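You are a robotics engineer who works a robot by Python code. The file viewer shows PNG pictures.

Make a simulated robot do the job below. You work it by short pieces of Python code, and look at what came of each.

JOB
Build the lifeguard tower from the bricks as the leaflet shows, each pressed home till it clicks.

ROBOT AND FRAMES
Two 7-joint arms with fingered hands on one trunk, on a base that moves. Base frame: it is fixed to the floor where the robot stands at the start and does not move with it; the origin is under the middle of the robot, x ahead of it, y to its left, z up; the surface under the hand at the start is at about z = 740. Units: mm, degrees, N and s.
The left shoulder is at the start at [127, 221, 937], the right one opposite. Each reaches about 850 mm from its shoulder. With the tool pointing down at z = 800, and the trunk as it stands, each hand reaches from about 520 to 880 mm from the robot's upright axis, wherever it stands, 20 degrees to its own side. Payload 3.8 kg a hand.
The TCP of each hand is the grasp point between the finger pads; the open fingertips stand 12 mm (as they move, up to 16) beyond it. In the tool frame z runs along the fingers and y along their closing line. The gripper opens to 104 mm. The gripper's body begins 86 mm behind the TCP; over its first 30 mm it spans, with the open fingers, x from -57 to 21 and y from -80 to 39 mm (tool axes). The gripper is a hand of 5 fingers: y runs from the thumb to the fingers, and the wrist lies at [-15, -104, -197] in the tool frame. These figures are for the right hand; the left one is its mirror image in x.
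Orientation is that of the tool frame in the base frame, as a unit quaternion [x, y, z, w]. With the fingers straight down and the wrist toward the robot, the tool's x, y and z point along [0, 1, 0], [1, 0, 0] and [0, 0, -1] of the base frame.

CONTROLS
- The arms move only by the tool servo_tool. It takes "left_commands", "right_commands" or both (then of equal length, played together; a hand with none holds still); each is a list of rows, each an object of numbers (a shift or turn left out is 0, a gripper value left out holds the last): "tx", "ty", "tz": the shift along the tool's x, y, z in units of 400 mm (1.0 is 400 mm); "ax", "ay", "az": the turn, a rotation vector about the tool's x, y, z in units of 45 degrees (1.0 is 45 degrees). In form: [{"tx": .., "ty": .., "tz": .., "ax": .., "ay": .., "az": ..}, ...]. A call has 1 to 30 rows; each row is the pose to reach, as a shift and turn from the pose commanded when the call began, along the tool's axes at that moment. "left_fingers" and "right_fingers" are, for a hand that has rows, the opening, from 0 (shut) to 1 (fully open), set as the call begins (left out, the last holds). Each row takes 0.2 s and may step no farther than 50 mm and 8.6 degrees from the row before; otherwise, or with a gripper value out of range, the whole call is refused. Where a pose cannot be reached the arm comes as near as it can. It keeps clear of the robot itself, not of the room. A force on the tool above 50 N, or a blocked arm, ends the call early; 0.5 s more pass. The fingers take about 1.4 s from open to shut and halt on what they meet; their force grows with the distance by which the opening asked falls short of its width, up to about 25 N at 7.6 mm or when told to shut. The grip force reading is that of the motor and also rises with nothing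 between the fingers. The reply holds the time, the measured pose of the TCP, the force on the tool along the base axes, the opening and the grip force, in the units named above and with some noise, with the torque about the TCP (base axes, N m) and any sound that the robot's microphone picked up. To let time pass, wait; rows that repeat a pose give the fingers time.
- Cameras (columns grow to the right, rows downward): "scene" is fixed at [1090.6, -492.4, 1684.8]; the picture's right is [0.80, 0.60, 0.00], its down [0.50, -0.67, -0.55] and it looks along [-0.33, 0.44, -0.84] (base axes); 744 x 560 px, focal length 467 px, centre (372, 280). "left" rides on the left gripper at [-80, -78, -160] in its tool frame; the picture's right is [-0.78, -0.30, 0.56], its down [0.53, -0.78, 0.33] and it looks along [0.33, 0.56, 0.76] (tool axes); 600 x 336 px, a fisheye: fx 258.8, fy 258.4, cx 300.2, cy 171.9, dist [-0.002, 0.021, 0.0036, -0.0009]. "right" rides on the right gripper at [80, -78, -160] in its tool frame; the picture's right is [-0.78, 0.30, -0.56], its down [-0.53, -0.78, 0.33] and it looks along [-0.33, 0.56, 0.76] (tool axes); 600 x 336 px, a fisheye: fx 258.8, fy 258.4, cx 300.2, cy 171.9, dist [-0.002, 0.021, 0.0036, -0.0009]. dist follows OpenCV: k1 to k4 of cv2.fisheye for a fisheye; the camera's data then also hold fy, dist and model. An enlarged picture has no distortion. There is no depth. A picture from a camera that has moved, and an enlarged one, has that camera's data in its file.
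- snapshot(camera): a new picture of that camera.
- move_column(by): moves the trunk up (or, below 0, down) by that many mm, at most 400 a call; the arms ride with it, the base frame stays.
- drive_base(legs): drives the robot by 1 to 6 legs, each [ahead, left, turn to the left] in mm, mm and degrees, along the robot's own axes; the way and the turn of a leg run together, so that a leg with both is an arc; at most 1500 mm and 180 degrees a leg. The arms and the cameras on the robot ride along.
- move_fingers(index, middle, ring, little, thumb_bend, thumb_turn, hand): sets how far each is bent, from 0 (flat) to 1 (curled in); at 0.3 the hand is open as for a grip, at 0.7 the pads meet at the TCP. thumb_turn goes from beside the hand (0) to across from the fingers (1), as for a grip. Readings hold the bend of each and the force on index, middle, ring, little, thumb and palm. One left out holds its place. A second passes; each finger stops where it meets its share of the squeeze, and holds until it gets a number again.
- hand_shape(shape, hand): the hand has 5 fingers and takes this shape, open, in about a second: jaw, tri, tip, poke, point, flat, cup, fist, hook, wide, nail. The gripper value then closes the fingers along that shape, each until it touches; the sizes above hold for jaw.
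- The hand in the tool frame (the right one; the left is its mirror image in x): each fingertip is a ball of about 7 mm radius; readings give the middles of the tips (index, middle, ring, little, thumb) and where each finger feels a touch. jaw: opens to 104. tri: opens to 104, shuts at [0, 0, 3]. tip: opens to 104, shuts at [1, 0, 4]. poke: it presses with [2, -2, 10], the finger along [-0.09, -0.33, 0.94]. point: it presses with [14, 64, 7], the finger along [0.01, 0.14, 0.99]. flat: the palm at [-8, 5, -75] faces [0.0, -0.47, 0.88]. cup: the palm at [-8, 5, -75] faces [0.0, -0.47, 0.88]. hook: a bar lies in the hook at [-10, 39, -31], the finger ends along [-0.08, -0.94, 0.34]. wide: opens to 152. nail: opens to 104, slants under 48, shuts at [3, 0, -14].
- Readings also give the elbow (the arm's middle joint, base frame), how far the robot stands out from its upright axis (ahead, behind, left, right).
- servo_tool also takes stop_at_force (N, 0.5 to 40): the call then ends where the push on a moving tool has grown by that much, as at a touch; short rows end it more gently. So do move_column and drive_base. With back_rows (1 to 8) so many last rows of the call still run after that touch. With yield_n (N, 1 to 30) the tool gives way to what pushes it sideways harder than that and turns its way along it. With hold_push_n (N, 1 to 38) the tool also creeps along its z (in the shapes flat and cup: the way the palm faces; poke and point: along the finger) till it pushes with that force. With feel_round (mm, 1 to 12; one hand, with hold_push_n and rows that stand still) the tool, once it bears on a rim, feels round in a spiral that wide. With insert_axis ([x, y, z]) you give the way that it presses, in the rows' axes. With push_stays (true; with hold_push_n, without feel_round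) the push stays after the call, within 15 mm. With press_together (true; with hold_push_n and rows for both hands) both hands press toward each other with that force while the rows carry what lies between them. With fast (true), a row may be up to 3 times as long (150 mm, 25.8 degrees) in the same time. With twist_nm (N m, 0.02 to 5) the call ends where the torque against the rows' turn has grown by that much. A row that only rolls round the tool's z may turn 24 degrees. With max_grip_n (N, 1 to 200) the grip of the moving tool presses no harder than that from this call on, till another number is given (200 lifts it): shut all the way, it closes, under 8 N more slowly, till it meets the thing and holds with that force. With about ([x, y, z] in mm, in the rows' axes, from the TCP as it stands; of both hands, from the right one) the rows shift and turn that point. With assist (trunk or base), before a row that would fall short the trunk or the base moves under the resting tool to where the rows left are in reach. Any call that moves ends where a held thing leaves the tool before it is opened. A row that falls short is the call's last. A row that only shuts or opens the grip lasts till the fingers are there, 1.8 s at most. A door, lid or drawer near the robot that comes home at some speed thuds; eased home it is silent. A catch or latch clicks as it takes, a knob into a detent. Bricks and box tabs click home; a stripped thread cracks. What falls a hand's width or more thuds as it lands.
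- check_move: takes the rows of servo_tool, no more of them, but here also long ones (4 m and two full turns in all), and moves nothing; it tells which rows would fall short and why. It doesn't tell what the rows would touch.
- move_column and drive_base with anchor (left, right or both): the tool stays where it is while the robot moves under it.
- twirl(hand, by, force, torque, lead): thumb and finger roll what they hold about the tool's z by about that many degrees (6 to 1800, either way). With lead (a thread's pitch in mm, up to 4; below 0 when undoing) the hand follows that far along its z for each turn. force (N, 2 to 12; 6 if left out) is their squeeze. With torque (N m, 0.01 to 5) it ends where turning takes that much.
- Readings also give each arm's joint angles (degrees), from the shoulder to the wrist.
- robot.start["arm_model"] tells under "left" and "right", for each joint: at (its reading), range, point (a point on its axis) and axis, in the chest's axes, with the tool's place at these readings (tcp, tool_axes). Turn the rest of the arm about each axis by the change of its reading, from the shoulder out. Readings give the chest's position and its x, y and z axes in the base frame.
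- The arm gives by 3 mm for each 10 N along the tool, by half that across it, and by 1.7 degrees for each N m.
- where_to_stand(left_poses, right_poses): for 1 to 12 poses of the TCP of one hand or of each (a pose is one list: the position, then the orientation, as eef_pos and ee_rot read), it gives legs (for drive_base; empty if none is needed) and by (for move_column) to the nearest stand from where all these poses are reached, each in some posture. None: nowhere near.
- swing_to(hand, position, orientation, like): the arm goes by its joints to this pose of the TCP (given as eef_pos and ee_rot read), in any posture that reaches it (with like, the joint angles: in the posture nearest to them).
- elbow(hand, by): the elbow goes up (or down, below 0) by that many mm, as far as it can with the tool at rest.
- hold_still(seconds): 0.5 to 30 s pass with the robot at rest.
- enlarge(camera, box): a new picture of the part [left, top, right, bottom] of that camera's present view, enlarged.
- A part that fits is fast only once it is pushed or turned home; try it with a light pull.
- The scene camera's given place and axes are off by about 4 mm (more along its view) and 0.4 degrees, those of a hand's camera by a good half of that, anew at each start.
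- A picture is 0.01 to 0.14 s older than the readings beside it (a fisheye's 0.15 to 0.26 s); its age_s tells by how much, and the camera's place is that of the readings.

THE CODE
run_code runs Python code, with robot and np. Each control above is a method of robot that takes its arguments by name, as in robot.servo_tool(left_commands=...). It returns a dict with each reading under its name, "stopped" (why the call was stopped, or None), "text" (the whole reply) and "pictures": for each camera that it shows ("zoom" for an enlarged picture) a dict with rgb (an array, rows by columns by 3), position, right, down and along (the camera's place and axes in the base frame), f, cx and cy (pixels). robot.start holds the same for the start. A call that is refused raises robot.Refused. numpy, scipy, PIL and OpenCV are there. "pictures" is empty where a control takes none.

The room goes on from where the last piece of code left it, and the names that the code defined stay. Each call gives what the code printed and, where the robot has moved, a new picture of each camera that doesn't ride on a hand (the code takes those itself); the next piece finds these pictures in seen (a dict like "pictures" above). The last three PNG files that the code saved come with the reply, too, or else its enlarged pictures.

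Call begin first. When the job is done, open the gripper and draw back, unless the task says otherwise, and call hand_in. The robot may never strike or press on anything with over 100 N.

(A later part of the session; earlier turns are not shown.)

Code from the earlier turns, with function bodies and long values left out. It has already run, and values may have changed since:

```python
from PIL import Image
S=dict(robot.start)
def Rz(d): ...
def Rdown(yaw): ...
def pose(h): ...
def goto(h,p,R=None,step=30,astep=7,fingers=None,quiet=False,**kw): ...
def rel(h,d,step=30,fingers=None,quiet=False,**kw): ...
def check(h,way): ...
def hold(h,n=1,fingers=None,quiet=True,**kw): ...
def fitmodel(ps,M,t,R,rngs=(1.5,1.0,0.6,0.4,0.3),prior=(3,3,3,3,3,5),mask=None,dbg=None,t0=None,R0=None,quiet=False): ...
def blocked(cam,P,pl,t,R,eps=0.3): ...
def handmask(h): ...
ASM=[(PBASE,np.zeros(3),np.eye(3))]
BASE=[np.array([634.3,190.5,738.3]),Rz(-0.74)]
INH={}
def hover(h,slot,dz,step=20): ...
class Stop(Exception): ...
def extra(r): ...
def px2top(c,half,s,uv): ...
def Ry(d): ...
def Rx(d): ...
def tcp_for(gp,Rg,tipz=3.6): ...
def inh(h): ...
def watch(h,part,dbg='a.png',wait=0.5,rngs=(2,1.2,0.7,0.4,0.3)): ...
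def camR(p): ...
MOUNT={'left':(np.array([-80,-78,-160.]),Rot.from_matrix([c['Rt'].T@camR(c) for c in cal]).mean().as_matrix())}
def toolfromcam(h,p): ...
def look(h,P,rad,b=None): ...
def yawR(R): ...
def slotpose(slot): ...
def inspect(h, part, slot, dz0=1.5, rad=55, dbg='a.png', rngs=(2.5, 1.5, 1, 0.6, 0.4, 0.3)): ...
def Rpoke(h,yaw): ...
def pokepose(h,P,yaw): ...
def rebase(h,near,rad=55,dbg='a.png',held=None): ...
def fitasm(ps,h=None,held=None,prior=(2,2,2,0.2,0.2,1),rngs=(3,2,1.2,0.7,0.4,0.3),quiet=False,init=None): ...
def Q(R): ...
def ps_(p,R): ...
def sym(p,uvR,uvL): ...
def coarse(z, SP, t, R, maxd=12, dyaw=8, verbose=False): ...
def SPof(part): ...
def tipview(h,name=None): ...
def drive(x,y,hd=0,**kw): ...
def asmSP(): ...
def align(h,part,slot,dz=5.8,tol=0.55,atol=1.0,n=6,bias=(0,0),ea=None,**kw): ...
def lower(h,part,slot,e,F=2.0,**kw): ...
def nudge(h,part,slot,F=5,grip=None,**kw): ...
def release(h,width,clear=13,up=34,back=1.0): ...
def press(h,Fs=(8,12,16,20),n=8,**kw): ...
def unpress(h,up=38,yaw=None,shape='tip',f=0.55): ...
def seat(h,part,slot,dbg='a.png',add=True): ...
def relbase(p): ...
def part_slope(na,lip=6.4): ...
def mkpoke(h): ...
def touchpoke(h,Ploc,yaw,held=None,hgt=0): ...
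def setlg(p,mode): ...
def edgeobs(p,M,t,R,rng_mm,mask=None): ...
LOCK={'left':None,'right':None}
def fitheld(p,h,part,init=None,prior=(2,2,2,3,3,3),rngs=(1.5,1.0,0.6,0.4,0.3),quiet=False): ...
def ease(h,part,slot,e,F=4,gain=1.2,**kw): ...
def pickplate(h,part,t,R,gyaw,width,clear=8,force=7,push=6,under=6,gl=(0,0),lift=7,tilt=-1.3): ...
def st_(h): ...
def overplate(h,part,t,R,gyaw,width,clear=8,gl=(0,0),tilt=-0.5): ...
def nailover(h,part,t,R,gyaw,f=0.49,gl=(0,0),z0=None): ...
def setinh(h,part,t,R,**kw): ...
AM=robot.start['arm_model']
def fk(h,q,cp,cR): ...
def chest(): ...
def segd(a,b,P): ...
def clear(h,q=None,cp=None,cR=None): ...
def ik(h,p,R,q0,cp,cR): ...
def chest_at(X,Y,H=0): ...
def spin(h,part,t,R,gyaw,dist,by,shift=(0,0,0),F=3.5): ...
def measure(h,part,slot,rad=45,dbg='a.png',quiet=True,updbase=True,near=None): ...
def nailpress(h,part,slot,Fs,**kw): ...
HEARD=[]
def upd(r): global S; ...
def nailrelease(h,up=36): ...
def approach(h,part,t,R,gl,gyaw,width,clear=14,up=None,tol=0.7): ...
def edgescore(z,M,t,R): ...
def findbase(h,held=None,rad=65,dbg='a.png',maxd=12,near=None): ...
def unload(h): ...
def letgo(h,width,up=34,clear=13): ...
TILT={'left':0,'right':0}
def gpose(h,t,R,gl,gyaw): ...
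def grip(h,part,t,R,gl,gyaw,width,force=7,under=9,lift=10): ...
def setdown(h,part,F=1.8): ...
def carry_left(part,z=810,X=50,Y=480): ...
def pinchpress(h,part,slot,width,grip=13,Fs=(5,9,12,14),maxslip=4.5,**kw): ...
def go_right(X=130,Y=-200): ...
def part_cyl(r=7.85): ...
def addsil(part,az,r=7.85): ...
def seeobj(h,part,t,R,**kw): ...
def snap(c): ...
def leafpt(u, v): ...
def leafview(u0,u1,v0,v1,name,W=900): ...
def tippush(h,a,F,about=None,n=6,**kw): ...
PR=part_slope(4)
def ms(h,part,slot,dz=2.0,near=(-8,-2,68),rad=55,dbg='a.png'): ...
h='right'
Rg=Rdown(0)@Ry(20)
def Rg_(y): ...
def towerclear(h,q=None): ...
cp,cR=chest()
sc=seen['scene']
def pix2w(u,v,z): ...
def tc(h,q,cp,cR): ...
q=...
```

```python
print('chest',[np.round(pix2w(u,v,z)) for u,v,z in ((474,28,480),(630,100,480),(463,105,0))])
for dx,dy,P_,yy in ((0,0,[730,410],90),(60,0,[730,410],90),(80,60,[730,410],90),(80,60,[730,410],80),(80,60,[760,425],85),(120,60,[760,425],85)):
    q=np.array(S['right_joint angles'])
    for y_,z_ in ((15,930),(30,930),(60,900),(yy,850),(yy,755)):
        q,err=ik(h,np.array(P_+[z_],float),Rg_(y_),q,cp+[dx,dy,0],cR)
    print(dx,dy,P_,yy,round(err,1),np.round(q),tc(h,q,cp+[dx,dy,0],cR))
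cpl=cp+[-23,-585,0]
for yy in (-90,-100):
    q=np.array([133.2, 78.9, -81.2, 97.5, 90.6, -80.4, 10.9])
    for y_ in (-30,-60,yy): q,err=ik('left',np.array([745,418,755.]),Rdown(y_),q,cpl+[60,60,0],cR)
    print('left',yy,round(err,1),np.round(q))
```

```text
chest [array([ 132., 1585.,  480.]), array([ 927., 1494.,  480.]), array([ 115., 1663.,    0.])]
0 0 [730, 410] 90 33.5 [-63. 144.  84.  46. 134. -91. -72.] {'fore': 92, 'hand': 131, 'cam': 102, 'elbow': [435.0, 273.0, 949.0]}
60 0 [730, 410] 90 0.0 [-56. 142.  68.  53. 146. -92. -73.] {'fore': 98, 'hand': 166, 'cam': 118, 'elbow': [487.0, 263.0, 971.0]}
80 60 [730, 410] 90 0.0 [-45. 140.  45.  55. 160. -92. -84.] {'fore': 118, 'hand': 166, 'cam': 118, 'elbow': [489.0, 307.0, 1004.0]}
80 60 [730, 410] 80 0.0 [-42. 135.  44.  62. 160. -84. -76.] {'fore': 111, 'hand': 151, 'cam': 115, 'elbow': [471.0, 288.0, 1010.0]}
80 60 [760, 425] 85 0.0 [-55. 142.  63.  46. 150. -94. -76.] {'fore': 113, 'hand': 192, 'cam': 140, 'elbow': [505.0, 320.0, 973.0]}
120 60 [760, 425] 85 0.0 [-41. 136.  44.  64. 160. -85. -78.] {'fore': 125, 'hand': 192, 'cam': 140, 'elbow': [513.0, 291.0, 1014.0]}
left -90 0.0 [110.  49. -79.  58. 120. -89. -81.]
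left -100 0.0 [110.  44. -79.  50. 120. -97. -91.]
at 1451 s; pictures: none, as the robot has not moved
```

```python
drive(140,700); print(pose(h)[0],towerclear(h))
check(h,[(np.array([690,400,930]),Rg_(45)),(np.array([740,415,900]),Rg_(88)),(np.array([740,415,755]),Rg_(88))])
goto(h,[690,400,930],Rg_(45),step=15,astep=5,quiet=True); print(towerclear(h),S['right_joint angles'])
goto(h,[740,415,900],Rg_(88),step=15,astep=5,quiet=True); print(towerclear(h),S['right_joint angles'],clear(h))
goto(h,[740,415,820],step=15,quiet=True); print(towerclear(h),S['right_joint angles'])
```

```text
base [144.6, 694.5, -0.4] [] None
[621.9 357.1 931.6] {'fore': 264, 'hand': 164, 'cam': 283, 'elbow': [225.0, 191.0, 991.0]}
every row is in reach
right fingertips at the last pose, as now bent (base frame): [[740.0, 450.0, 752.0], [769.0, 412.0, 808.0], [786.0, 410.0, 808.0], [799.0, 408.0, 809.0], [738.0, 377.0, 753.0]]
{'fore': 151, 'hand': 188, 'cam': 271, 'elbow': [416.0, 223.0, 914.0]} [94.6, 62.9, -33.4, 88.5, 109.5, -98.8, -8.1]
{'fore': 146, 'hand': 223, 'cam': 243, 'elbow': [504.0, 304.0, 975.0]} [120.4, 41.2, -71.3, 49.1, 122.6, -115.5, -57.2] {'fore': 236, 'upper': 281, 'hand': 265, 'cam': 275}
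{'fore': 106, 'hand': 192, 'cam': 175, 'elbow': [497.0, 291.0, 941.0]} [111.9, 44.4, -72.2, 54.4, 121.2, -108.3, -61.6]
at 1459 s; pictures: scene
```

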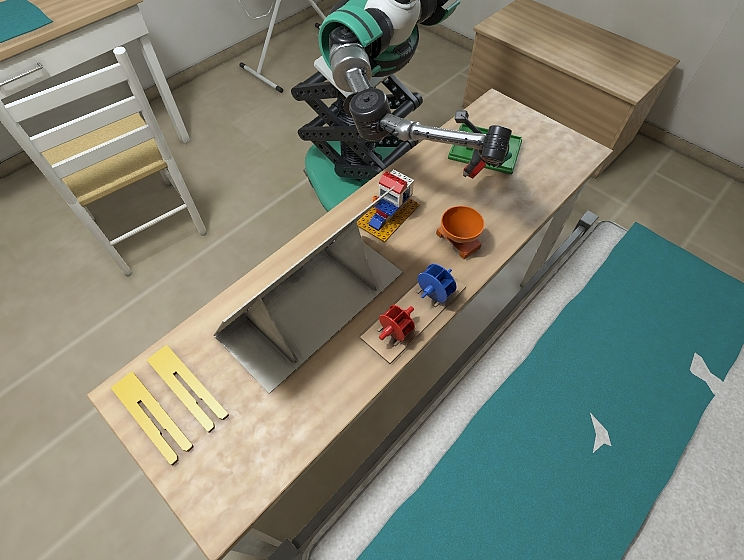

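```python
upd(robot.elbow(hand='right',by=70)); print(towerclear(h),S['right_joint angles'])
goto(h,[740,415,790],step=8,stop_at_force=3,quiet=True); print(towerclear(h))
if towerclear(h)['fore']>100:
    goto(h,[740,415,770],step=6,stop_at_force=3,quiet=True); print(towerclear(h),S['right_joint angles'])
b=snap(h); Image.fromarray(b['rgb']).save('b.png'); watch(h,PR,rngs=(1.5,1,.6,.4,.3))
```

```text
{'fore': 155, 'hand': 193, 'cam': 175, 'elbow': [492.0, 297.0, 1011.0]} [134.6, 42.4, -119.9, 53.8, 151.4, -97.9, -73.3]
{'fore': 128, 'hand': 180, 'cam': 147, 'elbow': [489.0, 287.0, 990.0]}
{'fore': 113, 'hand': 174, 'cam': 132, 'elbow': [488.0, 284.0, 981.0]} [128.3, 45.4, -114.9, 57.5, 146.5, -93.7, -74.0]
inhand [-6.83 -1.01 14.32] [ 0.33 -0.08  0.22] world [738.2 413.7 753.4] [-0.19  0.03 88.29] gap 59.3 ff [6.1, 0.0, 0.0, 0.0, 6.0, 0.0]
at 1464 s; pictures: scene, b.png, a.png
```

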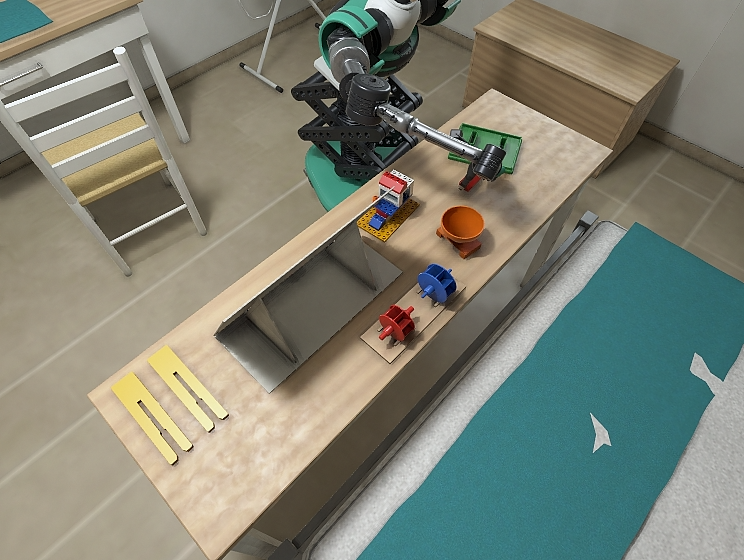

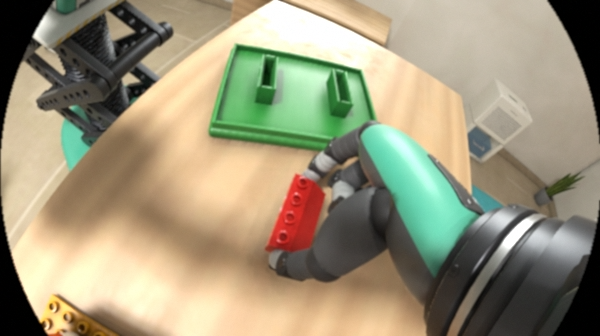

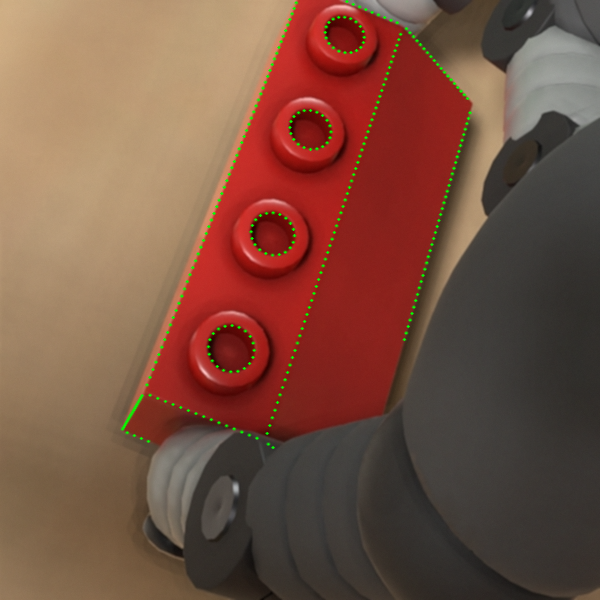

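```python
rel(h,[0,-6,0],step=3,quiet=True)
t,R=setdown(h,PR); print(towerclear(h),S['right_contact_force'])
hold(h,4,(63.6+14)/104); rel(h,[0,0,40],step=6,quiet=True); hold(h,1,max_grip_n=200)
t,R=seeobj(h,PR,t,R,maxd=5,dbg='a.png'); tR2,RR2=t.copy(),R.copy(); print(t,yawR(R),HEARD[-1])
```

```text
inhand [-6.86 -1.03 14.3 ] [ 0.35 -0.12  0.23] world [739.83 407.43 751.62] [-0.24  0.06 88.24] gap 59.3 ff [6.1, 0.1, 0.0, 0.0, 6.1, 0.1]
right pos [738.9 409.4 755.7] yaw 88.21 tilt [ 0.89 19.8 ] F [-0.1, 0.9, 2.0] M [0.04, -0.03, 0.01] gap 59.3 grip 6.5 ["stopped in row 8 (right hand): the force on the tool changed by as much as was asked; the commanded pose now lies on the row's line, as far along as the tool got"]
inhand [-6.93 -1.83 12.81] [ 1.38 -2.15  0.78] world [740.72 407.97 740.93] [-2.3   1.12 88.12] gap 59.3 ff [6.2, 0.0, 0.0, 0.1, 6.3, 0.0]
{'fore': 102, 'hand': 169, 'cam': 119, 'elbow': [489.0, 285.0, 974.0]} [0.3, -0.1, 1.0]
  fit [740.12 408.29 739.59] [-0.   -0.17 88.26] n 308 inl 0.85
[740.12 408.29 739.59] 88.26193560140231 (1395.8, 'heard: click')
at 1474 s; pictures: scene, a.png
```

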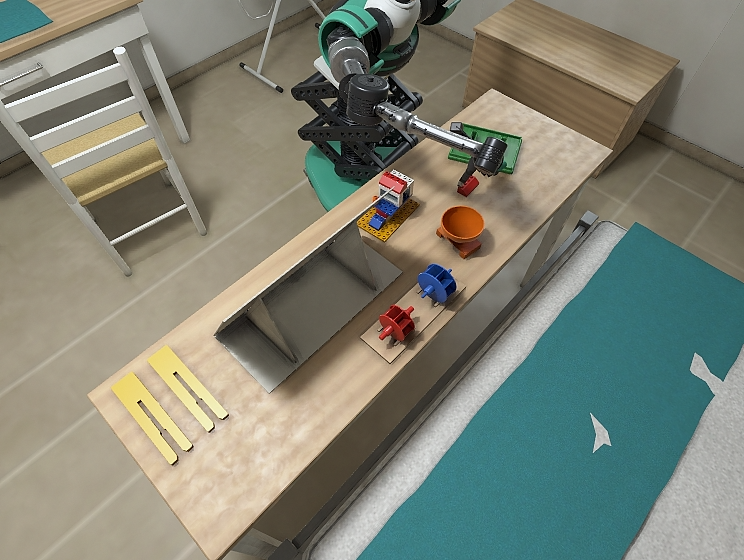

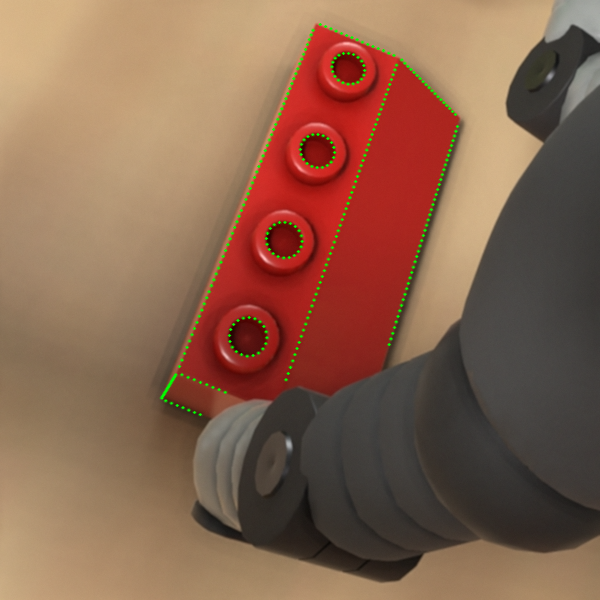

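```python
TILT['right']=0
goto(h,[740,409,900],step=15,quiet=True)
goto(h,[690,400,950],Rg_(45),step=15,astep=6,quiet=True); print(towerclear(h))
goto(h,[620,355,975],Rdown(0),step=15,astep=6,quiet=True); print(towerclear(h),S['right_joint angles'])
goto(h,relbase([420,-420,985]),Rdown(0),quiet=True); print(towerclear(h),clear(h))
drive(40,600); drive(40,130); print(clear('right'))
drive(75,120); print(clear('right'),pose('right')[0],pose('left')[0])
h='left'
check(h,[(np.array([680,450,930]),Rdown(-45)),(np.array([740,408,850]),Rdown(-91.7)),(np.array([740,408,753]),Rdown(-91.7))])
```

```text
{'fore': 221, 'hand': 205, 'cam': 290, 'elbow': [376.0, 211.0, 1009.0]}
{'fore': 282, 'hand': 222, 'cam': 331, 'elbow': [302.0, 185.0, 973.0]} [159.7, 86.5, -91.9, 119.3, 93.7, -95.2, 32.9]
{'fore': 311, 'hand': 223, 'cam': 321, 'elbow': [252.0, 183.0, 934.0]} {'fore': 369, 'upper': 385, 'hand': 265, 'cam': 393}
base [42.5, 604.2, -0.0] [] None
base [37.9, 125.3, 0.3] [] None
{'fore': 366, 'upper': 417, 'hand': 241, 'cam': 335}
base [77.5, 114.6, 0.0] [] None
{'fore': 338, 'upper': 389, 'hand': 212, 'cam': 305} [ 493.8 -305.9  986.5] [520.8 557.4 991.9]
every row is in reach
left fingertips at the last pose, as now bent (base frame): [[739.0, 362.0, 750.0], [750.0, 412.0, 801.0], [766.0, 415.0, 810.0], [777.0, 415.0, 816.0], [741.0, 455.0, 751.0]]
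at 1490 s; pictures: scene
```

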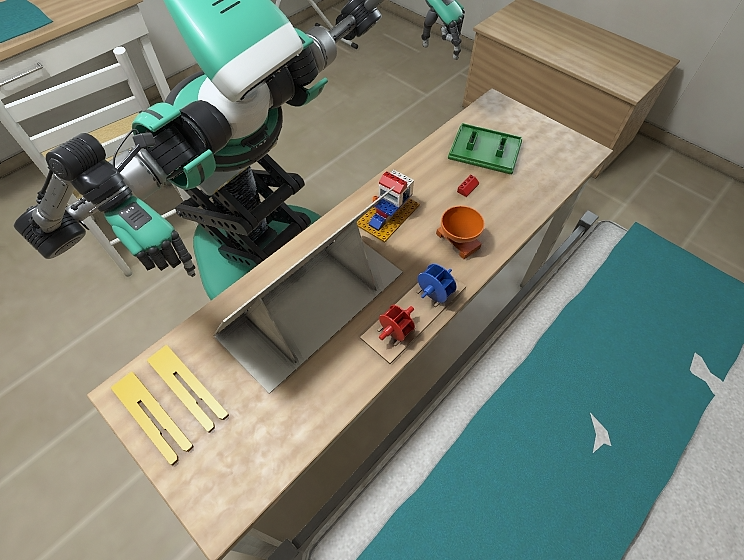

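```python
goto(h,[680,450,930],Rdown(-45),step=20,astep=6,fingers=0.76,quiet=True)
goto(h,[740,408,850],Rdown(-91.7),step=15,astep=6,quiet=True); print(S['left_joint angles'],S['left_elbow'])
goto(h,[740,408,800],step=12,quiet=True)
t,R=seeobj(h,PR,tR2,RR2,maxd=6,dbg='b.png')
glR2=[0,1.2,10.8]
t,R=approach(h,PR,t,R,glR2,180,63.6)
```

```text
[118.6, 41.7, -73.5, 47.6, 117.0, -100.7, -77.4] [440.9, 509.0, 961.7]
  fit [740.84 407.33 737.81] [-0.27 -0.02 88.15] n 454 inl 0.88
  fit [742.29 408.04 737.07] [-0.24 -0.13 88.15] n 441 inl 0.85
  fit [741.58 409.45 738.53] [-0.15 -0.13 88.1 ] n 441 inl 0.80
err [ 0.25  0.11 -0.96] -0.1
at 1501 s; pictures: scene, b.png, a.png
```

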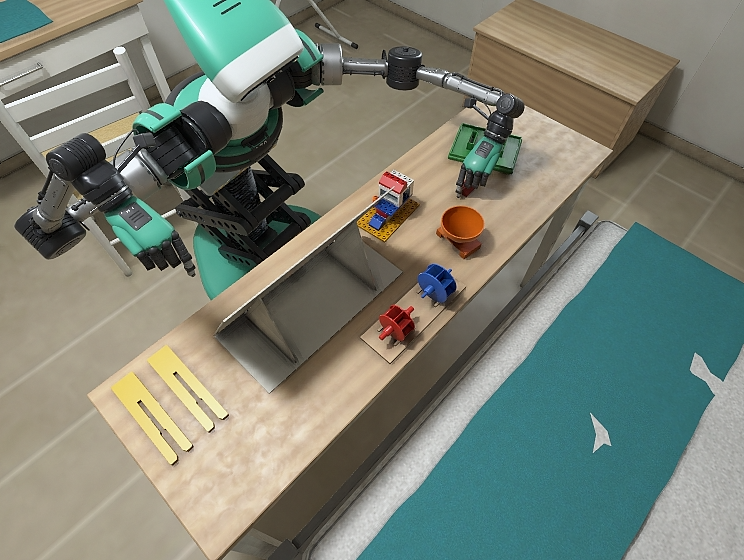

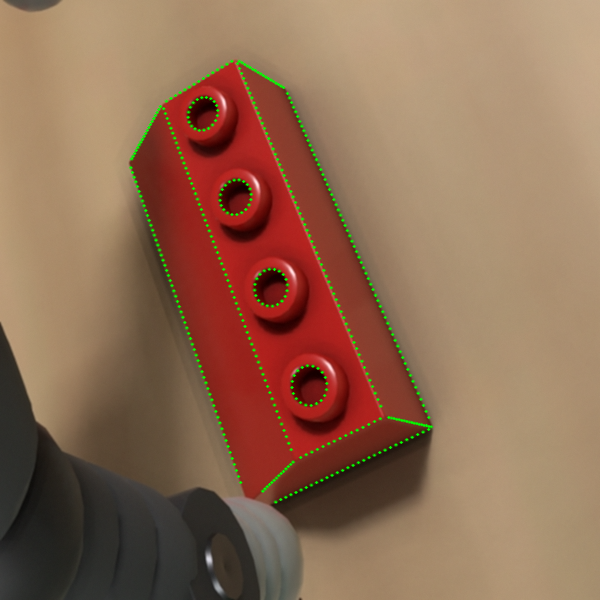

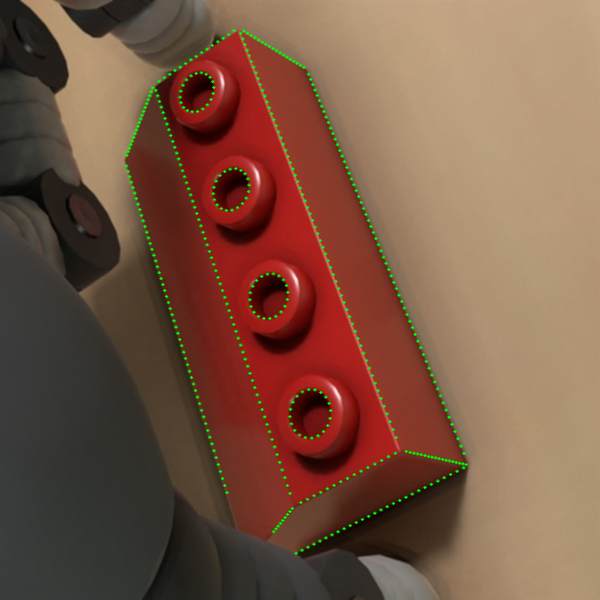

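```python
t,R=grip(h,PR,t,R,glR2,180,63.6,force=7,lift=10); print(st_(h))
p=pose(h)[0]; goto(h,[p[0],p[1],905],step=12,quiet=True)
goto(h,[700,380,915],Rdown(-45),step=12,astep=5,quiet=True)
goto(h,[680,340,915],Rdown(0),step=12,astep=5,quiet=True)
drive(30,60); print(pose(h)[0],clear('right'),clear('left'),S['left_joint angles'])
watch(h,PR,rngs=(1.5,1,.6,.4,.3),dbg=None)
slotR2=(np.array([0,48,96.0]),Rz(180))
hover(h,(slotR2[0]+[0,5,0],slotR2[1]),40,step=12); print(clear(h))
watch(h,PR,rngs=(1.5,1,.6,.4,.3),dbg='b.png')
findbase(h,held=PR,near=BASE[0]+[-10,0,55],rad=70)
```

```text
[741.0, 409.2, 754.4] ff [6.3, 6.3] touch [[-0.2, 30.9, 3.8], [0.1, -32.4, 2.9]] tips [0.0, 36.2, 4.5] [0.3, -38.8, 3.8]
  fit [741.89 410.41 738.91] [-0.23 -0.21 88.48] n 406 inl 0.84
inhand [ 1.89 -0.88 16.09] [ 0.48  0.55 -0.08] world [740.4  409.63 748.24] [-0.69 -0.5  88.5 ] gap 58.6 ff [6.1, 0.1, 0.0, 0.1, 6.2, 0.0]
[np.float64(738.502207383103), np.float64(408.76372820018616), np.float64(764.3316291422693)] ff [6.1, 6.2] touch [[0.0, 31.5, 3.7], [1.0, -32.8, 3.1]] tips [0.0, 36.2, 4.5] [1.5, -38.6, 3.6]
base [30.0, 63.1, -0.1] [] None
[633.1 282.7 918.2] {'fore': 380, 'upper': 432, 'hand': 256, 'cam': 341} {'fore': 315, 'upper': 500, 'hand': 239, 'cam': 222} [129.6, 60.4, -79.4, 108.3, 77.4, -85.1, 47.3]
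inhand [ 2.47 -0.53 16.97] [-0.53  1.23  0.32] world [633.51 286.55 900.22] [ -1.25   1.19 179.59] gap 59.5 ff [6.1, 0.0, 0.0, 0.0, 6.2, 0.1]
left pos [624.2 246.2 889.5] yaw 0.15 tilt [-1.62  0.81] F [-0.6, 0.8, -0.3] M [0.0, -0.01, 0.02] gap 59.5 grip 7.4 []
{'fore': 287, 'upper': 496, 'hand': 204, 'cam': 198}
inhand [ 2.42 -0.61 16.88] [-0.62  1.18  0.44] world [624.37 248.5  874.14] [  0.26   0.05 179.87] gap 59.5 ff [6.2, 0.0, 0.0, 0.0, 6.3, 0.0]
  findbase [0.62 0.27 0.29 0.34 0.35] [623.96 195.23 737.82] 0.06 moved [1.04 0.33]
at 1516 s; pictures: scene, b.png, a.png
```

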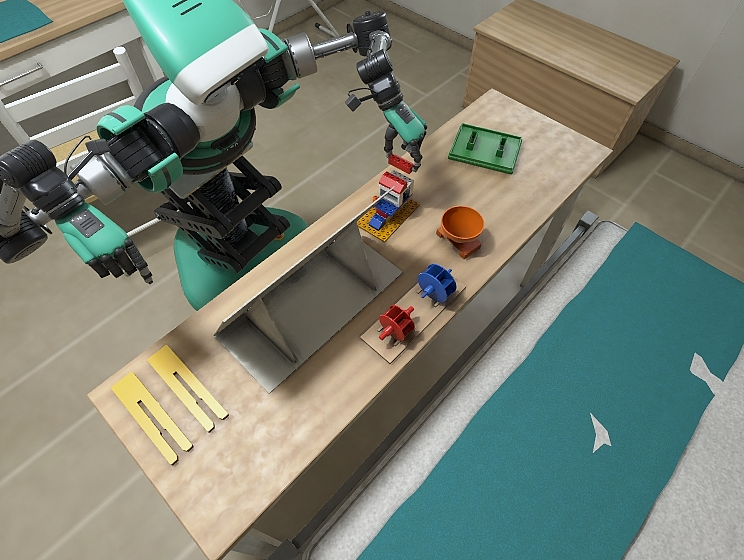

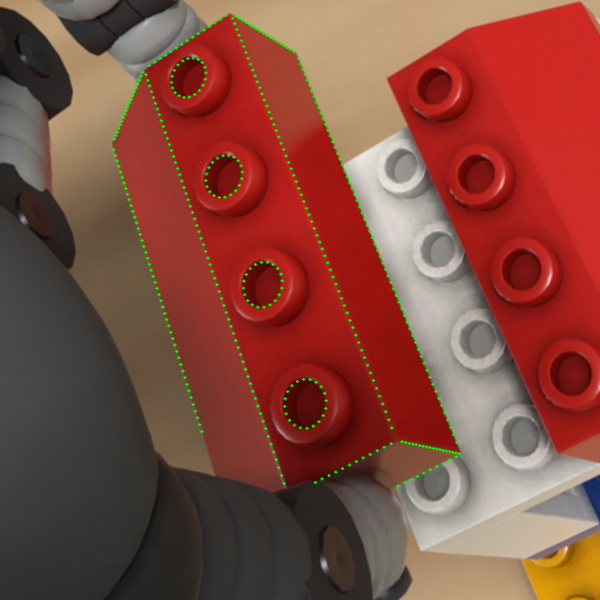

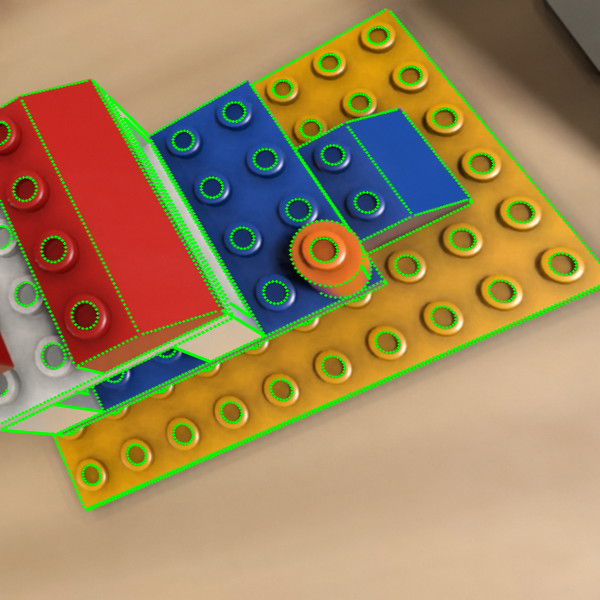

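```python
def fitheld(p,h,part,init=None,prior=(2,2,2,3,3,3),rngs=(1.5,1.0,0.6,0.4,0.3),quiet=False):
    p0,R0=p['tcp'],p['Rt']
    t,R=init if init is not None else (p0+R0@INH[h][0],R0@INH[h][1])
    if LOCK[h] is not None:
        d=t-p['position']; d=d/(d@R0[:,2]); t=t+d*(LOCK[h]-(t-p0)@R0[:,2]); prior=(2,2,0.08,1.5,1.5,2)
    M=part['M']; P=M[:,:3]@R.T+t; bl=handmask(h)(p['position'],P)
    for q,a_,b_ in ASM[-1:]: bl|=blocked(p['position'],P,q['pl'],BASE[0]+BASE[1]@a_,BASE[1]@b_,eps=-1.5)
    M=M[~bl]
    t,R=fitmodel(p,M,t,R,rngs=rngs,prior=prior,quiet=quiet)
    INH[h]=(R0.T@(t-p0),R0.T@R)
    return M,t,R
kwG=dict(near=[-8,18,88],rad=42)
hover(h,(slotR2[0]+[0,4,0],slotR2[1]),27,step=6)
e,a,c=measure(h,PR,slotR2,**kwG)
LOCK[h]=float(INH[h][0][2])
if abs(e[1]-4)<1.5 and np.abs(a).max()<2:
    r=rel(h,[-e[0],4-e[1],-(e[2]-7)],step=2.5,stop_at_force=2,quiet=True)
    e,a,c=measure(h,PR,slotR2,**kwG)
```

```text
left pos [623.2 244.7 877.1] yaw 0.31 tilt [-1.38  1.05] F [0.4, -0.2, -0.3] M [0.01, -0.01, 0.01] gap 59.5 grip 7.5 []
offset [-0.46  2.93 27.81] angles [0.19 0.07 0.07] base [622.74 195.83 737.65] 0.19 inhand [ 2.48 -0.49 16.99]
offset [0.13 4.65 6.24] angles [0.19 0.05 0.06] base [622.76 195.98 737.5 ] 0.15 inhand [ 2.47 -0.55 16.99]
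at 1521 s; pictures: scene, a.png
```

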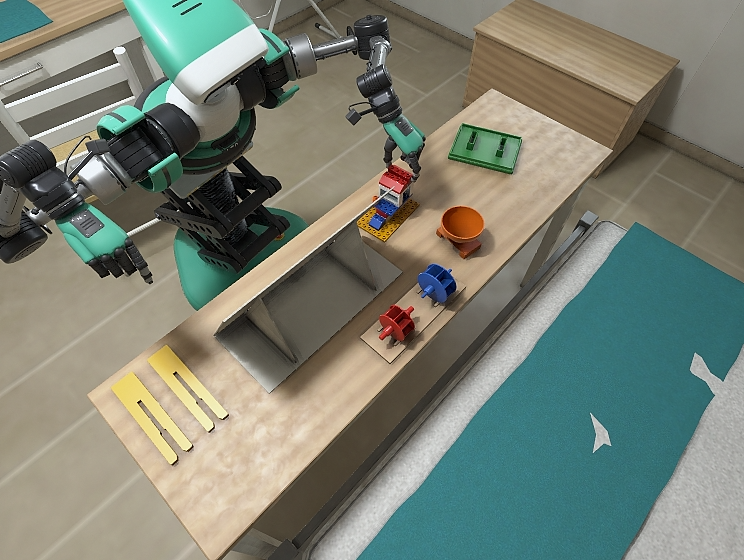

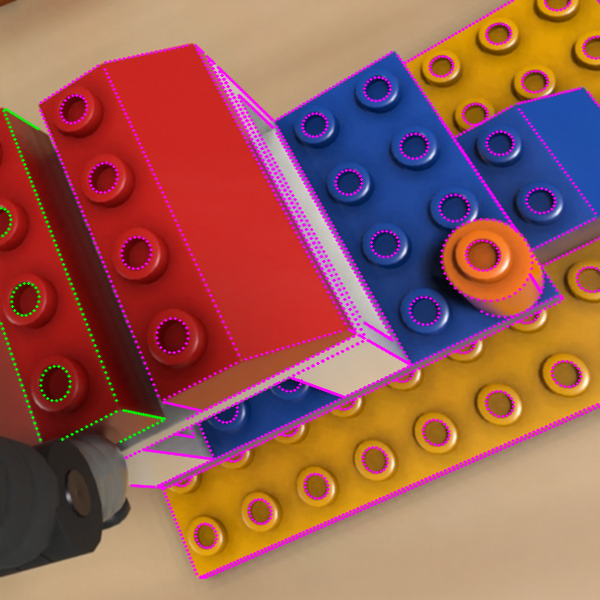

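```python
rel(h,[0,-(e[1]-1.2),0.2],step=1,stop_at_force=1.5,quiet=True)
e,a,c=align(h,PR,slotR2,dz=6.0,tol=0.45,atol=0.9,bias=(0,0.3),**kwG); print(S['left_mean force'])
```

```text
offset [0.17 0.35 6.82] angles [0.15 0.14 0.1 ] base [623.77 195.58 737.79] 0.18 inhand [ 2.51 -0.52 16.99]
[0.02, 0.02, 0.05]
at 1522 s; pictures: scene, a.png
```

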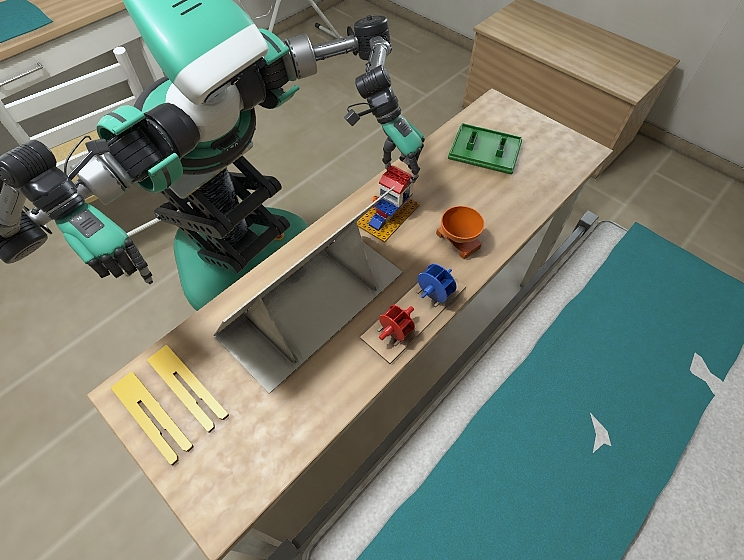

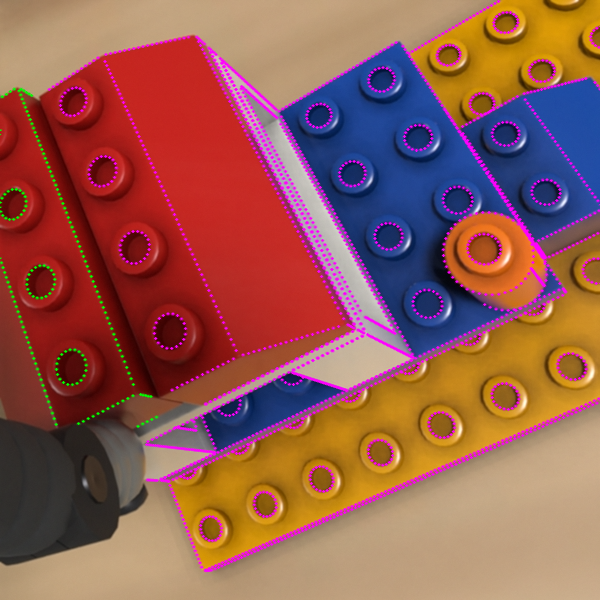

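```python
e,a,c=lower(h,PR,slotR2,e,**kwG); print(st_(h),S['left_contact_force'])
if np.abs(e[:2]).max()<0.9 and e[2]<4.6:
    hold(h,2,(63.6-10)/104,max_grip_n=13)
    hold(h,8,hold_push_n=4,yield_n=1.0)
    e,a,c=measure(h,PR,slotR2,**kwG)
    e,a=ms(h,PR,slotR2,near=(-8,18,88),rad=57,dbg='b.png')
```

```text
left pos [624.4 242.1 853.6] yaw 0.31 tilt [-1.46  0.97] F [0.0, 0.4, 1.4] M [0.01, 0.01, -0.01] gap 59.5 grip 7.1 ["stopped in row 8 (left hand): the force on the tool changed by as much as was asked; the commanded pose now lies on the row's line, as far along as the tool got"]
offset [0.09 0.34 3.45] angles [ 0.9  -0.3  -0.04] base [622.32 195.39 736.98] 0.12 inhand [ 2.83 -0.58 16.97]
[np.float64(623.5255383008143), np.float64(241.85566480618513), np.float64(853.1974031920499)] ff [6.2, 6.5] touch [[0.0, 30.4, 4.6], [0.4, -33.1, 3.6]] tips [0.3, 35.1, 4.2] [0.2, -38.5, 2.4] [-0.3, -0.5, 1.2]
offset [0.68 0.78 2.43] angles [ 1.32 -0.35 -0.17] base [623.16 195.4  737.94] 0.11 inhand [ 3.2   0.03 16.95]
  ms [-0.02  0.22  3.45] [ 1.09  0.01 -0.07] score 0.76 base [623.19 195.4  737.96] inh [ 2.61 -0.67 15.93] F [-0.09, 0.34, 3.13] ff [11.3, 11.7]
at 1528 s; pictures: scene, a.png, b.png
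```

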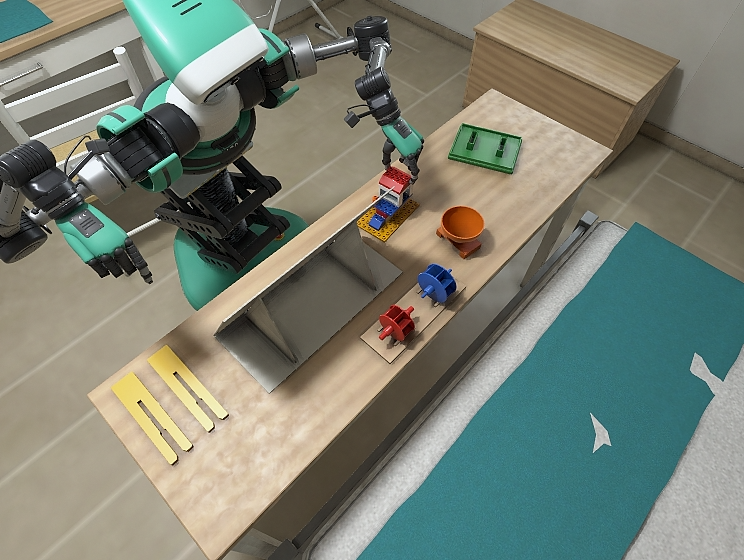

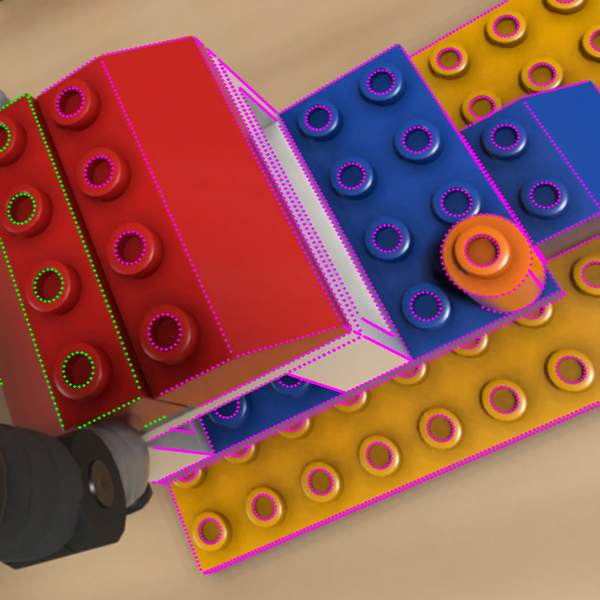

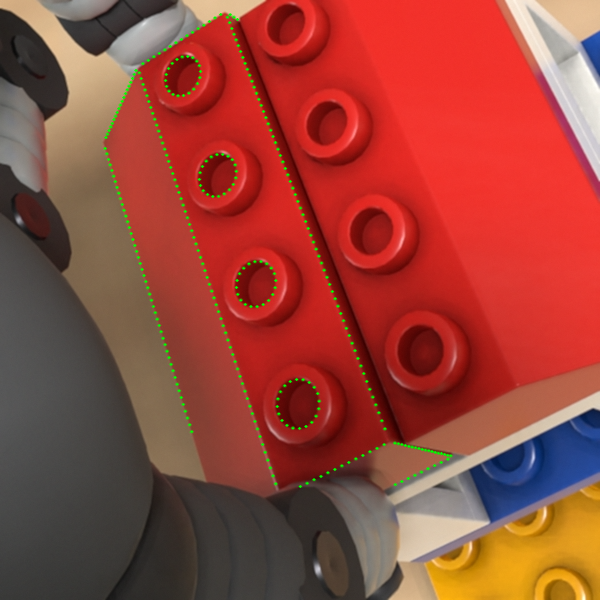

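```python
LOCK[h]=None; kwm=dict(near=(-8,18,88),rad=57)
hold(h,3,(63.6-15)/104,max_grip_n=21); n0=len(HEARD)
for i in range(7):
    rel(h,[0,0.1,-1.6],step=0.8,quiet=True); e,a=ms(h,PR,slotR2,**kwm)
    if len(HEARD)>n0 or np.abs(a).max()>3.5 or INH[h][0][2]<11: break
print(st_(h))
```

```text
ms [-0.07  0.21  3.47] [ 1.11 -0.19 -0.06] score 0.75 base [621.79 196.03 737.43] inh [ 3.26 -0.56 15.71] F [-0.86, -0.09, 5.96] ff [20.1, 20.3]
  ms [0.   0.22 3.32] [ 1.25 -0.21 -0.04] score 0.75 base [621.9  196.11 737.43] inh [ 2.88 -0.29 15.67] F [-0.5, 0.99, 7.88] ff [18.6, 19.2]
  ms [0.1  0.27 3.17] [ 1.28 -0.11 -0.  ] score 0.76 base [622.77 195.63 737.49] inh [ 2.87 -0.26 15.51] F [-0.11, 0.85, 9.08] ff [18.7, 19.1]
  ms [-0.08  0.19  3.28] [ 1.3  -0.25 -0.09] score 0.73 base [622.91 195.66 737.33] inh [ 2.63 -0.16 15.26] F [0.49, 0.17, 11.31] ff [19.4, 18.7]
  ms [0.03 0.22 3.11] [ 1.22 -0.31 -0.09] score 0.73 base [623.3  195.1  737.58] inh [ 2.68 -0.43 14.9 ] F [-1.39, 0.26, 14.42] ff [19.6, 20.8]
  ms [-0.08  0.15  3.08] [ 1.31 -0.35 -0.09] score 0.74 base [623.43 195.1  737.45] inh [ 2.84 -0.37 14.76] F [-0.36, 0.64, 15.81] ff [20.1, 20.4]
  ms [0.06 0.23 2.84] [ 1.56 -0.43 -0.05] score 0.73 base [622.2  196.03 737.37] inh [ 2.65 -0.35 14.41] F [-0.56, -0.53, 19.46] ff [20.5, 20.6]
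[np.float64(622.8381505929653), np.float64(242.2772791554958), np.float64(850.5425135400048)] ff [20.5, 20.6] touch [[-0.4, 31.4, 3.8], [0.1, -31.7, 2.9]] tips [-0.4, 35.0, 3.9] [0.8, -36.4, 3.1]
at 1538 s; pictures: scene, a.png
```

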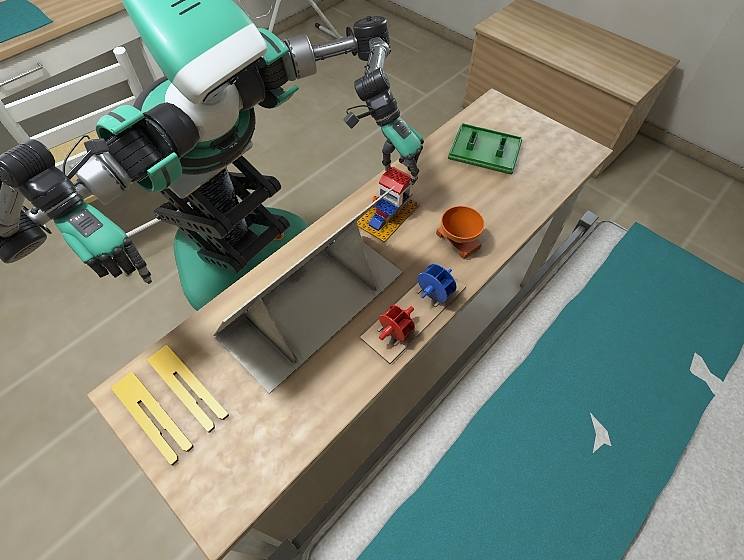

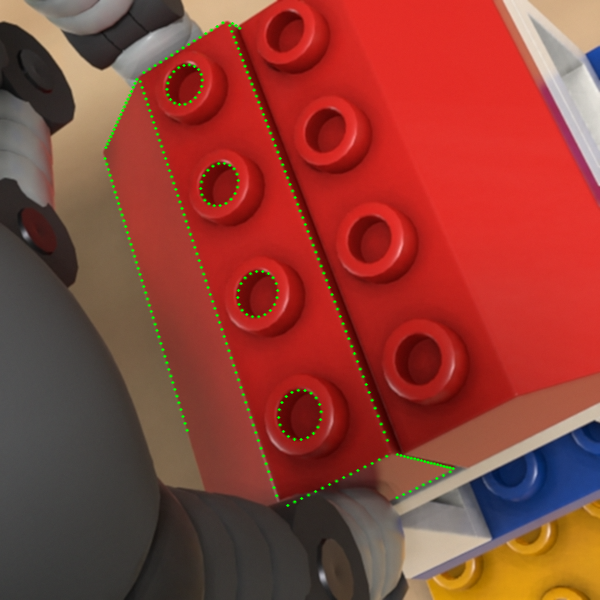

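```python
for i in range(6):
    rel(h,[0,0.15,-1.3],step=0.7,quiet=True); e,a=ms(h,PR,slotR2,**kwm)
    if len(HEARD)>n0 or np.abs(a).max()>4.5 or INH[h][0][2]<10.5 or S['left_mean force'][2]>30: break
print(st_(h),HEARD[-1:])
```

```text
ms [-0.01  0.19  2.77] [ 1.84 -0.56 -0.08] score 0.74 base [622.34 196.12 737.26] inh [ 2.81 -0.54 14.24] F [-1.45, 0.38, 20.6] ff [20.2, 21.5]
  ms [-0.02  0.2   2.67] [ 1.88 -0.6  -0.04] score 0.76 base [623.29 195.12 737.91] inh [ 3.03 -0.42 14.23] F [-0.49, 1.21, 20.66] ff [20.6, 21.2]
  ms [-0.02  0.19  2.51] [ 1.94 -0.76 -0.04] score 0.76 base [623.12 195.04 738.09] inh [ 2.99 -0.7  13.89] F [-1.76, 1.09, 22.04] ff [20.3, 21.6]
   >>> 1542.4 heard: click
left pos [622.4 240.8 847.4] yaw 0.48 tilt [-1.62  0.16] F [-1.1, 0.3, 19.2] M [0.0, 0.06, 0.0] gap 54.3 grip 20.2 ['heard: click']
  ms [-0.01  0.17  0.09] [ 0.49 -0.31 -0.06] score 0.79 base [623.12 194.86 737.77] inh [ 2.68 -0.7  13.87] F [-1.06, 0.17, 20.48] ff [20.3, 21.6]
[np.float64(624.043942732169), np.float64(240.88830969342393), np.float64(847.6918459818725)] ff [20.3, 21.6] touch [[-0.2, 31.1, 3.7], [0.0, -32.7, 2.9]] tips [-0.4, 35.0, 3.9] [0.6, -37.4, 2.4] [(1542.4, 'heard: click')]
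at 1543 s; pictures: scene, a.png
```

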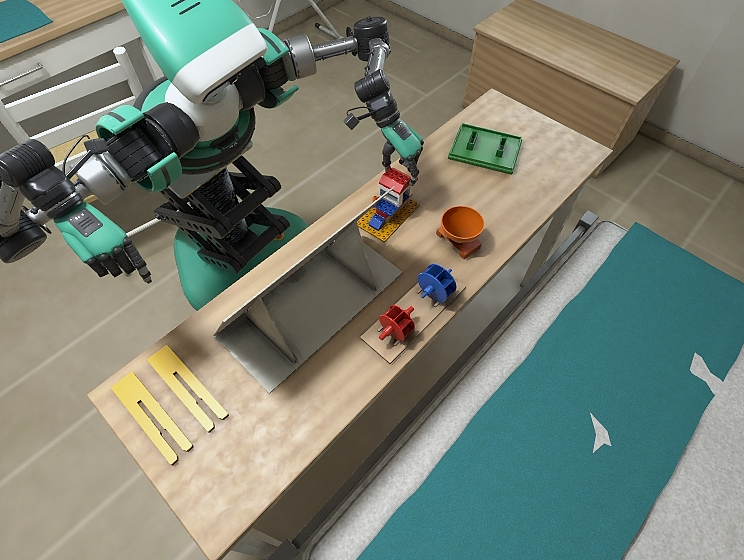

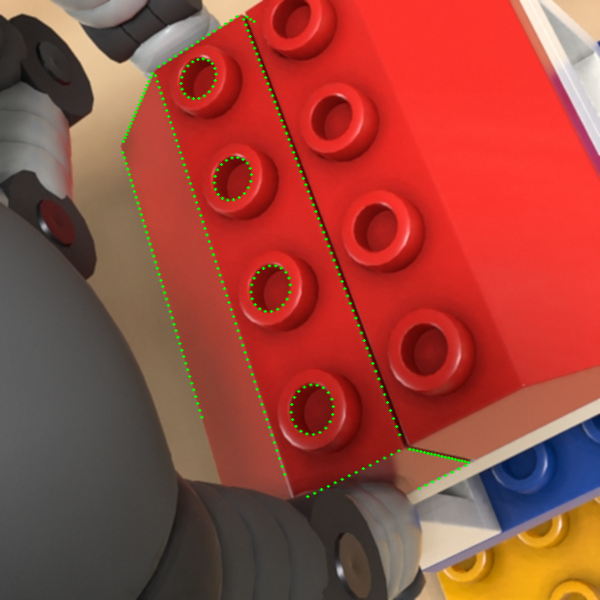

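```python
letgo(h,63.6,up=36,clear=14); hold(h,1,max_grip_n=200)
seat(h,PR,slotR2); print(HEARD[-2:],len(ASM))
```

```text
offset [ 0.13  0.35 -0.08] angles [ 0.51 -0.4  -0.11] base [622.26 196.17 738.16] 0.21
seat height 0.37
[(1395.8, 'heard: click'), (1542.4, 'heard: click')] 13
at 1554 s; pictures: scene, a.png
```

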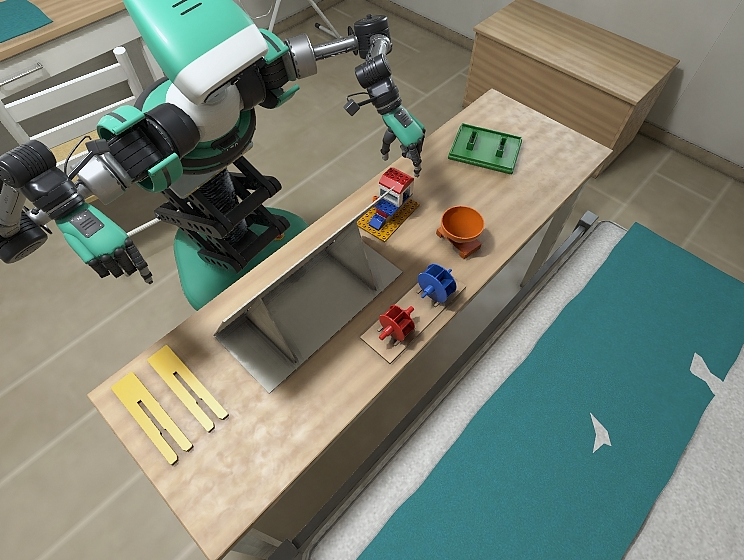

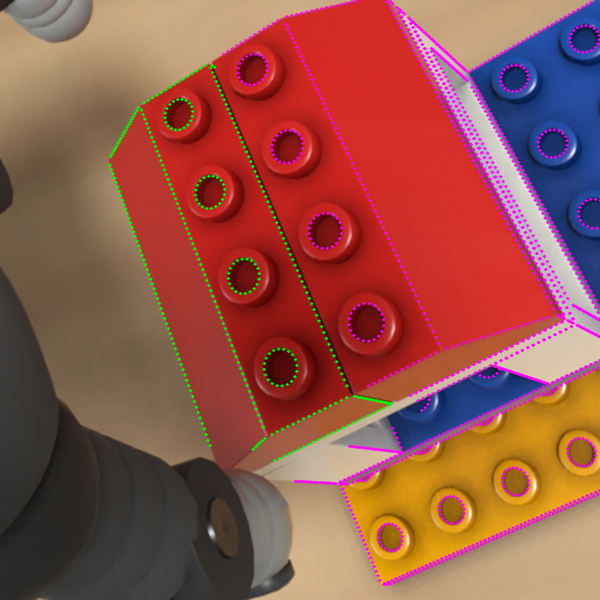

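```python
rel(h,[0,0,50],step=15,quiet=True)
goto(h,[560,370,940],Rdown(0),quiet=True)
print('chair feet',np.round(pix2w(205,232,0)),np.round(pix2w(128,272,0)),np.round(pix2w(186,142,0)),'stand',np.round(pix2w(280,88,0)))
drive(10,-20); print(clear('right'),clear('left'),pose('left')[0])
for pit,P_ in ((90,[530,340,850]),(80,[530,340,840])):
    check(h,[(np.array([540,350,920]),Rdown(0)@Rx(-45)),(np.array(P_,float),Rdown(0)@Rx(-pit))])
```

```text
chair feet [-355.  136.    0.] [-453. -219.    0.] [-907.  495.    0.] stand [-832. 1147.   -0.]
base [6.3, -23.1, -0.4] [] None
{'fore': 413, 'upper': 448, 'hand': 296, 'cam': 356} {'fore': 388, 'upper': 496, 'hand': 291, 'cam': 303} [538.1 288.1 938.1]
left hand would fall short: row 2 (row 2: joint 4 at its end (1 is at the shoulder); short by 60.0 mm and 38.0 degrees; another posture of the arm reaches the last pose; with assist the robot looks for a place from which the rows are in reach)
left fingertips at the last pose, as now bent (base frame): [[534.0, 340.0, 897.0], [483.0, 349.0, 848.0], [475.0, 365.0, 844.0], [468.0, 376.0, 843.0], [533.0, 340.0, 804.0]]
left hand would fall short: row 2 (row 2: joint 4 at its end (1 is at the shoulder); short by 65.0 mm and 28.0 degrees; another posture of the arm reaches the last pose; with assist the robot looks for a place from which the rows are in reach)
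left fingertips at the last pose, as now bent (base frame): [[542.0, 340.0, 885.0], [484.0, 349.0, 846.0], [475.0, 365.0, 843.0], [468.0, 376.0, 844.0], [525.0, 340.0, 794.0]]
at 1559 s; pictures: scene
```

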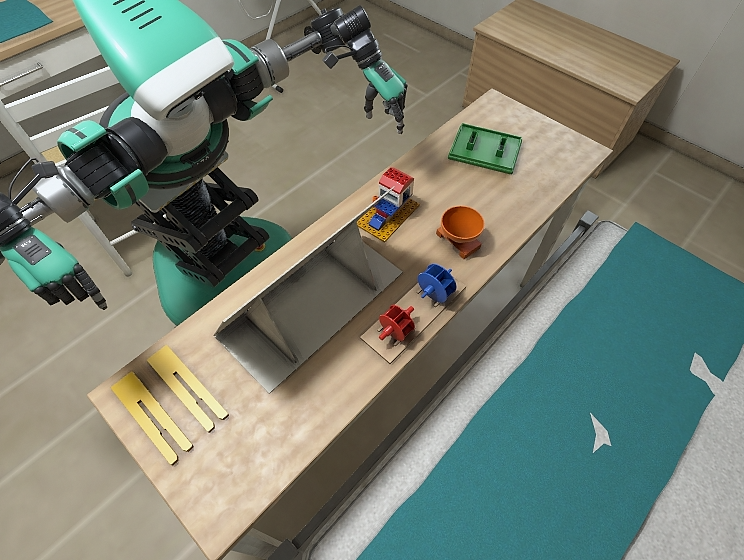

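```python
goto(h,[538,400,960],quiet=True)
drive(40,-130); print(clear('right'),clear('left'),pose('left')[0])
for pit,P_,yw in ((85,[530,370,852],-30),(80,[530,370,845],-30)):
    check(h,[(np.array([540,370,930]),Rdown(yw)@Rx(-45)),(np.array(P_,float),Rdown(yw)@Rx(-pit))])
```

```text
base [38.5, -122.3, 0.5] [] None
{'fore': 422, 'upper': 414, 'hand': 322, 'cam': 344} {'fore': 384, 'upper': 454, 'hand': 294, 'cam': 295} [568.9 301.7 960. ]
every row is in reach
left fingertips at the last pose, as now bent (base frame): [[537.0, 365.0, 898.0], [494.0, 401.0, 854.0], [495.0, 419.0, 850.0], [494.0, 432.0, 850.0], [529.0, 370.0, 805.0]]
every row is in reach
left fingertips at the last pose, as now bent (base frame): [[541.0, 363.0, 890.0], [494.0, 400.0, 851.0], [495.0, 419.0, 848.0], [494.0, 432.0, 848.0], [526.0, 372.0, 799.0]]
at 1562 s; pictures: scene
```

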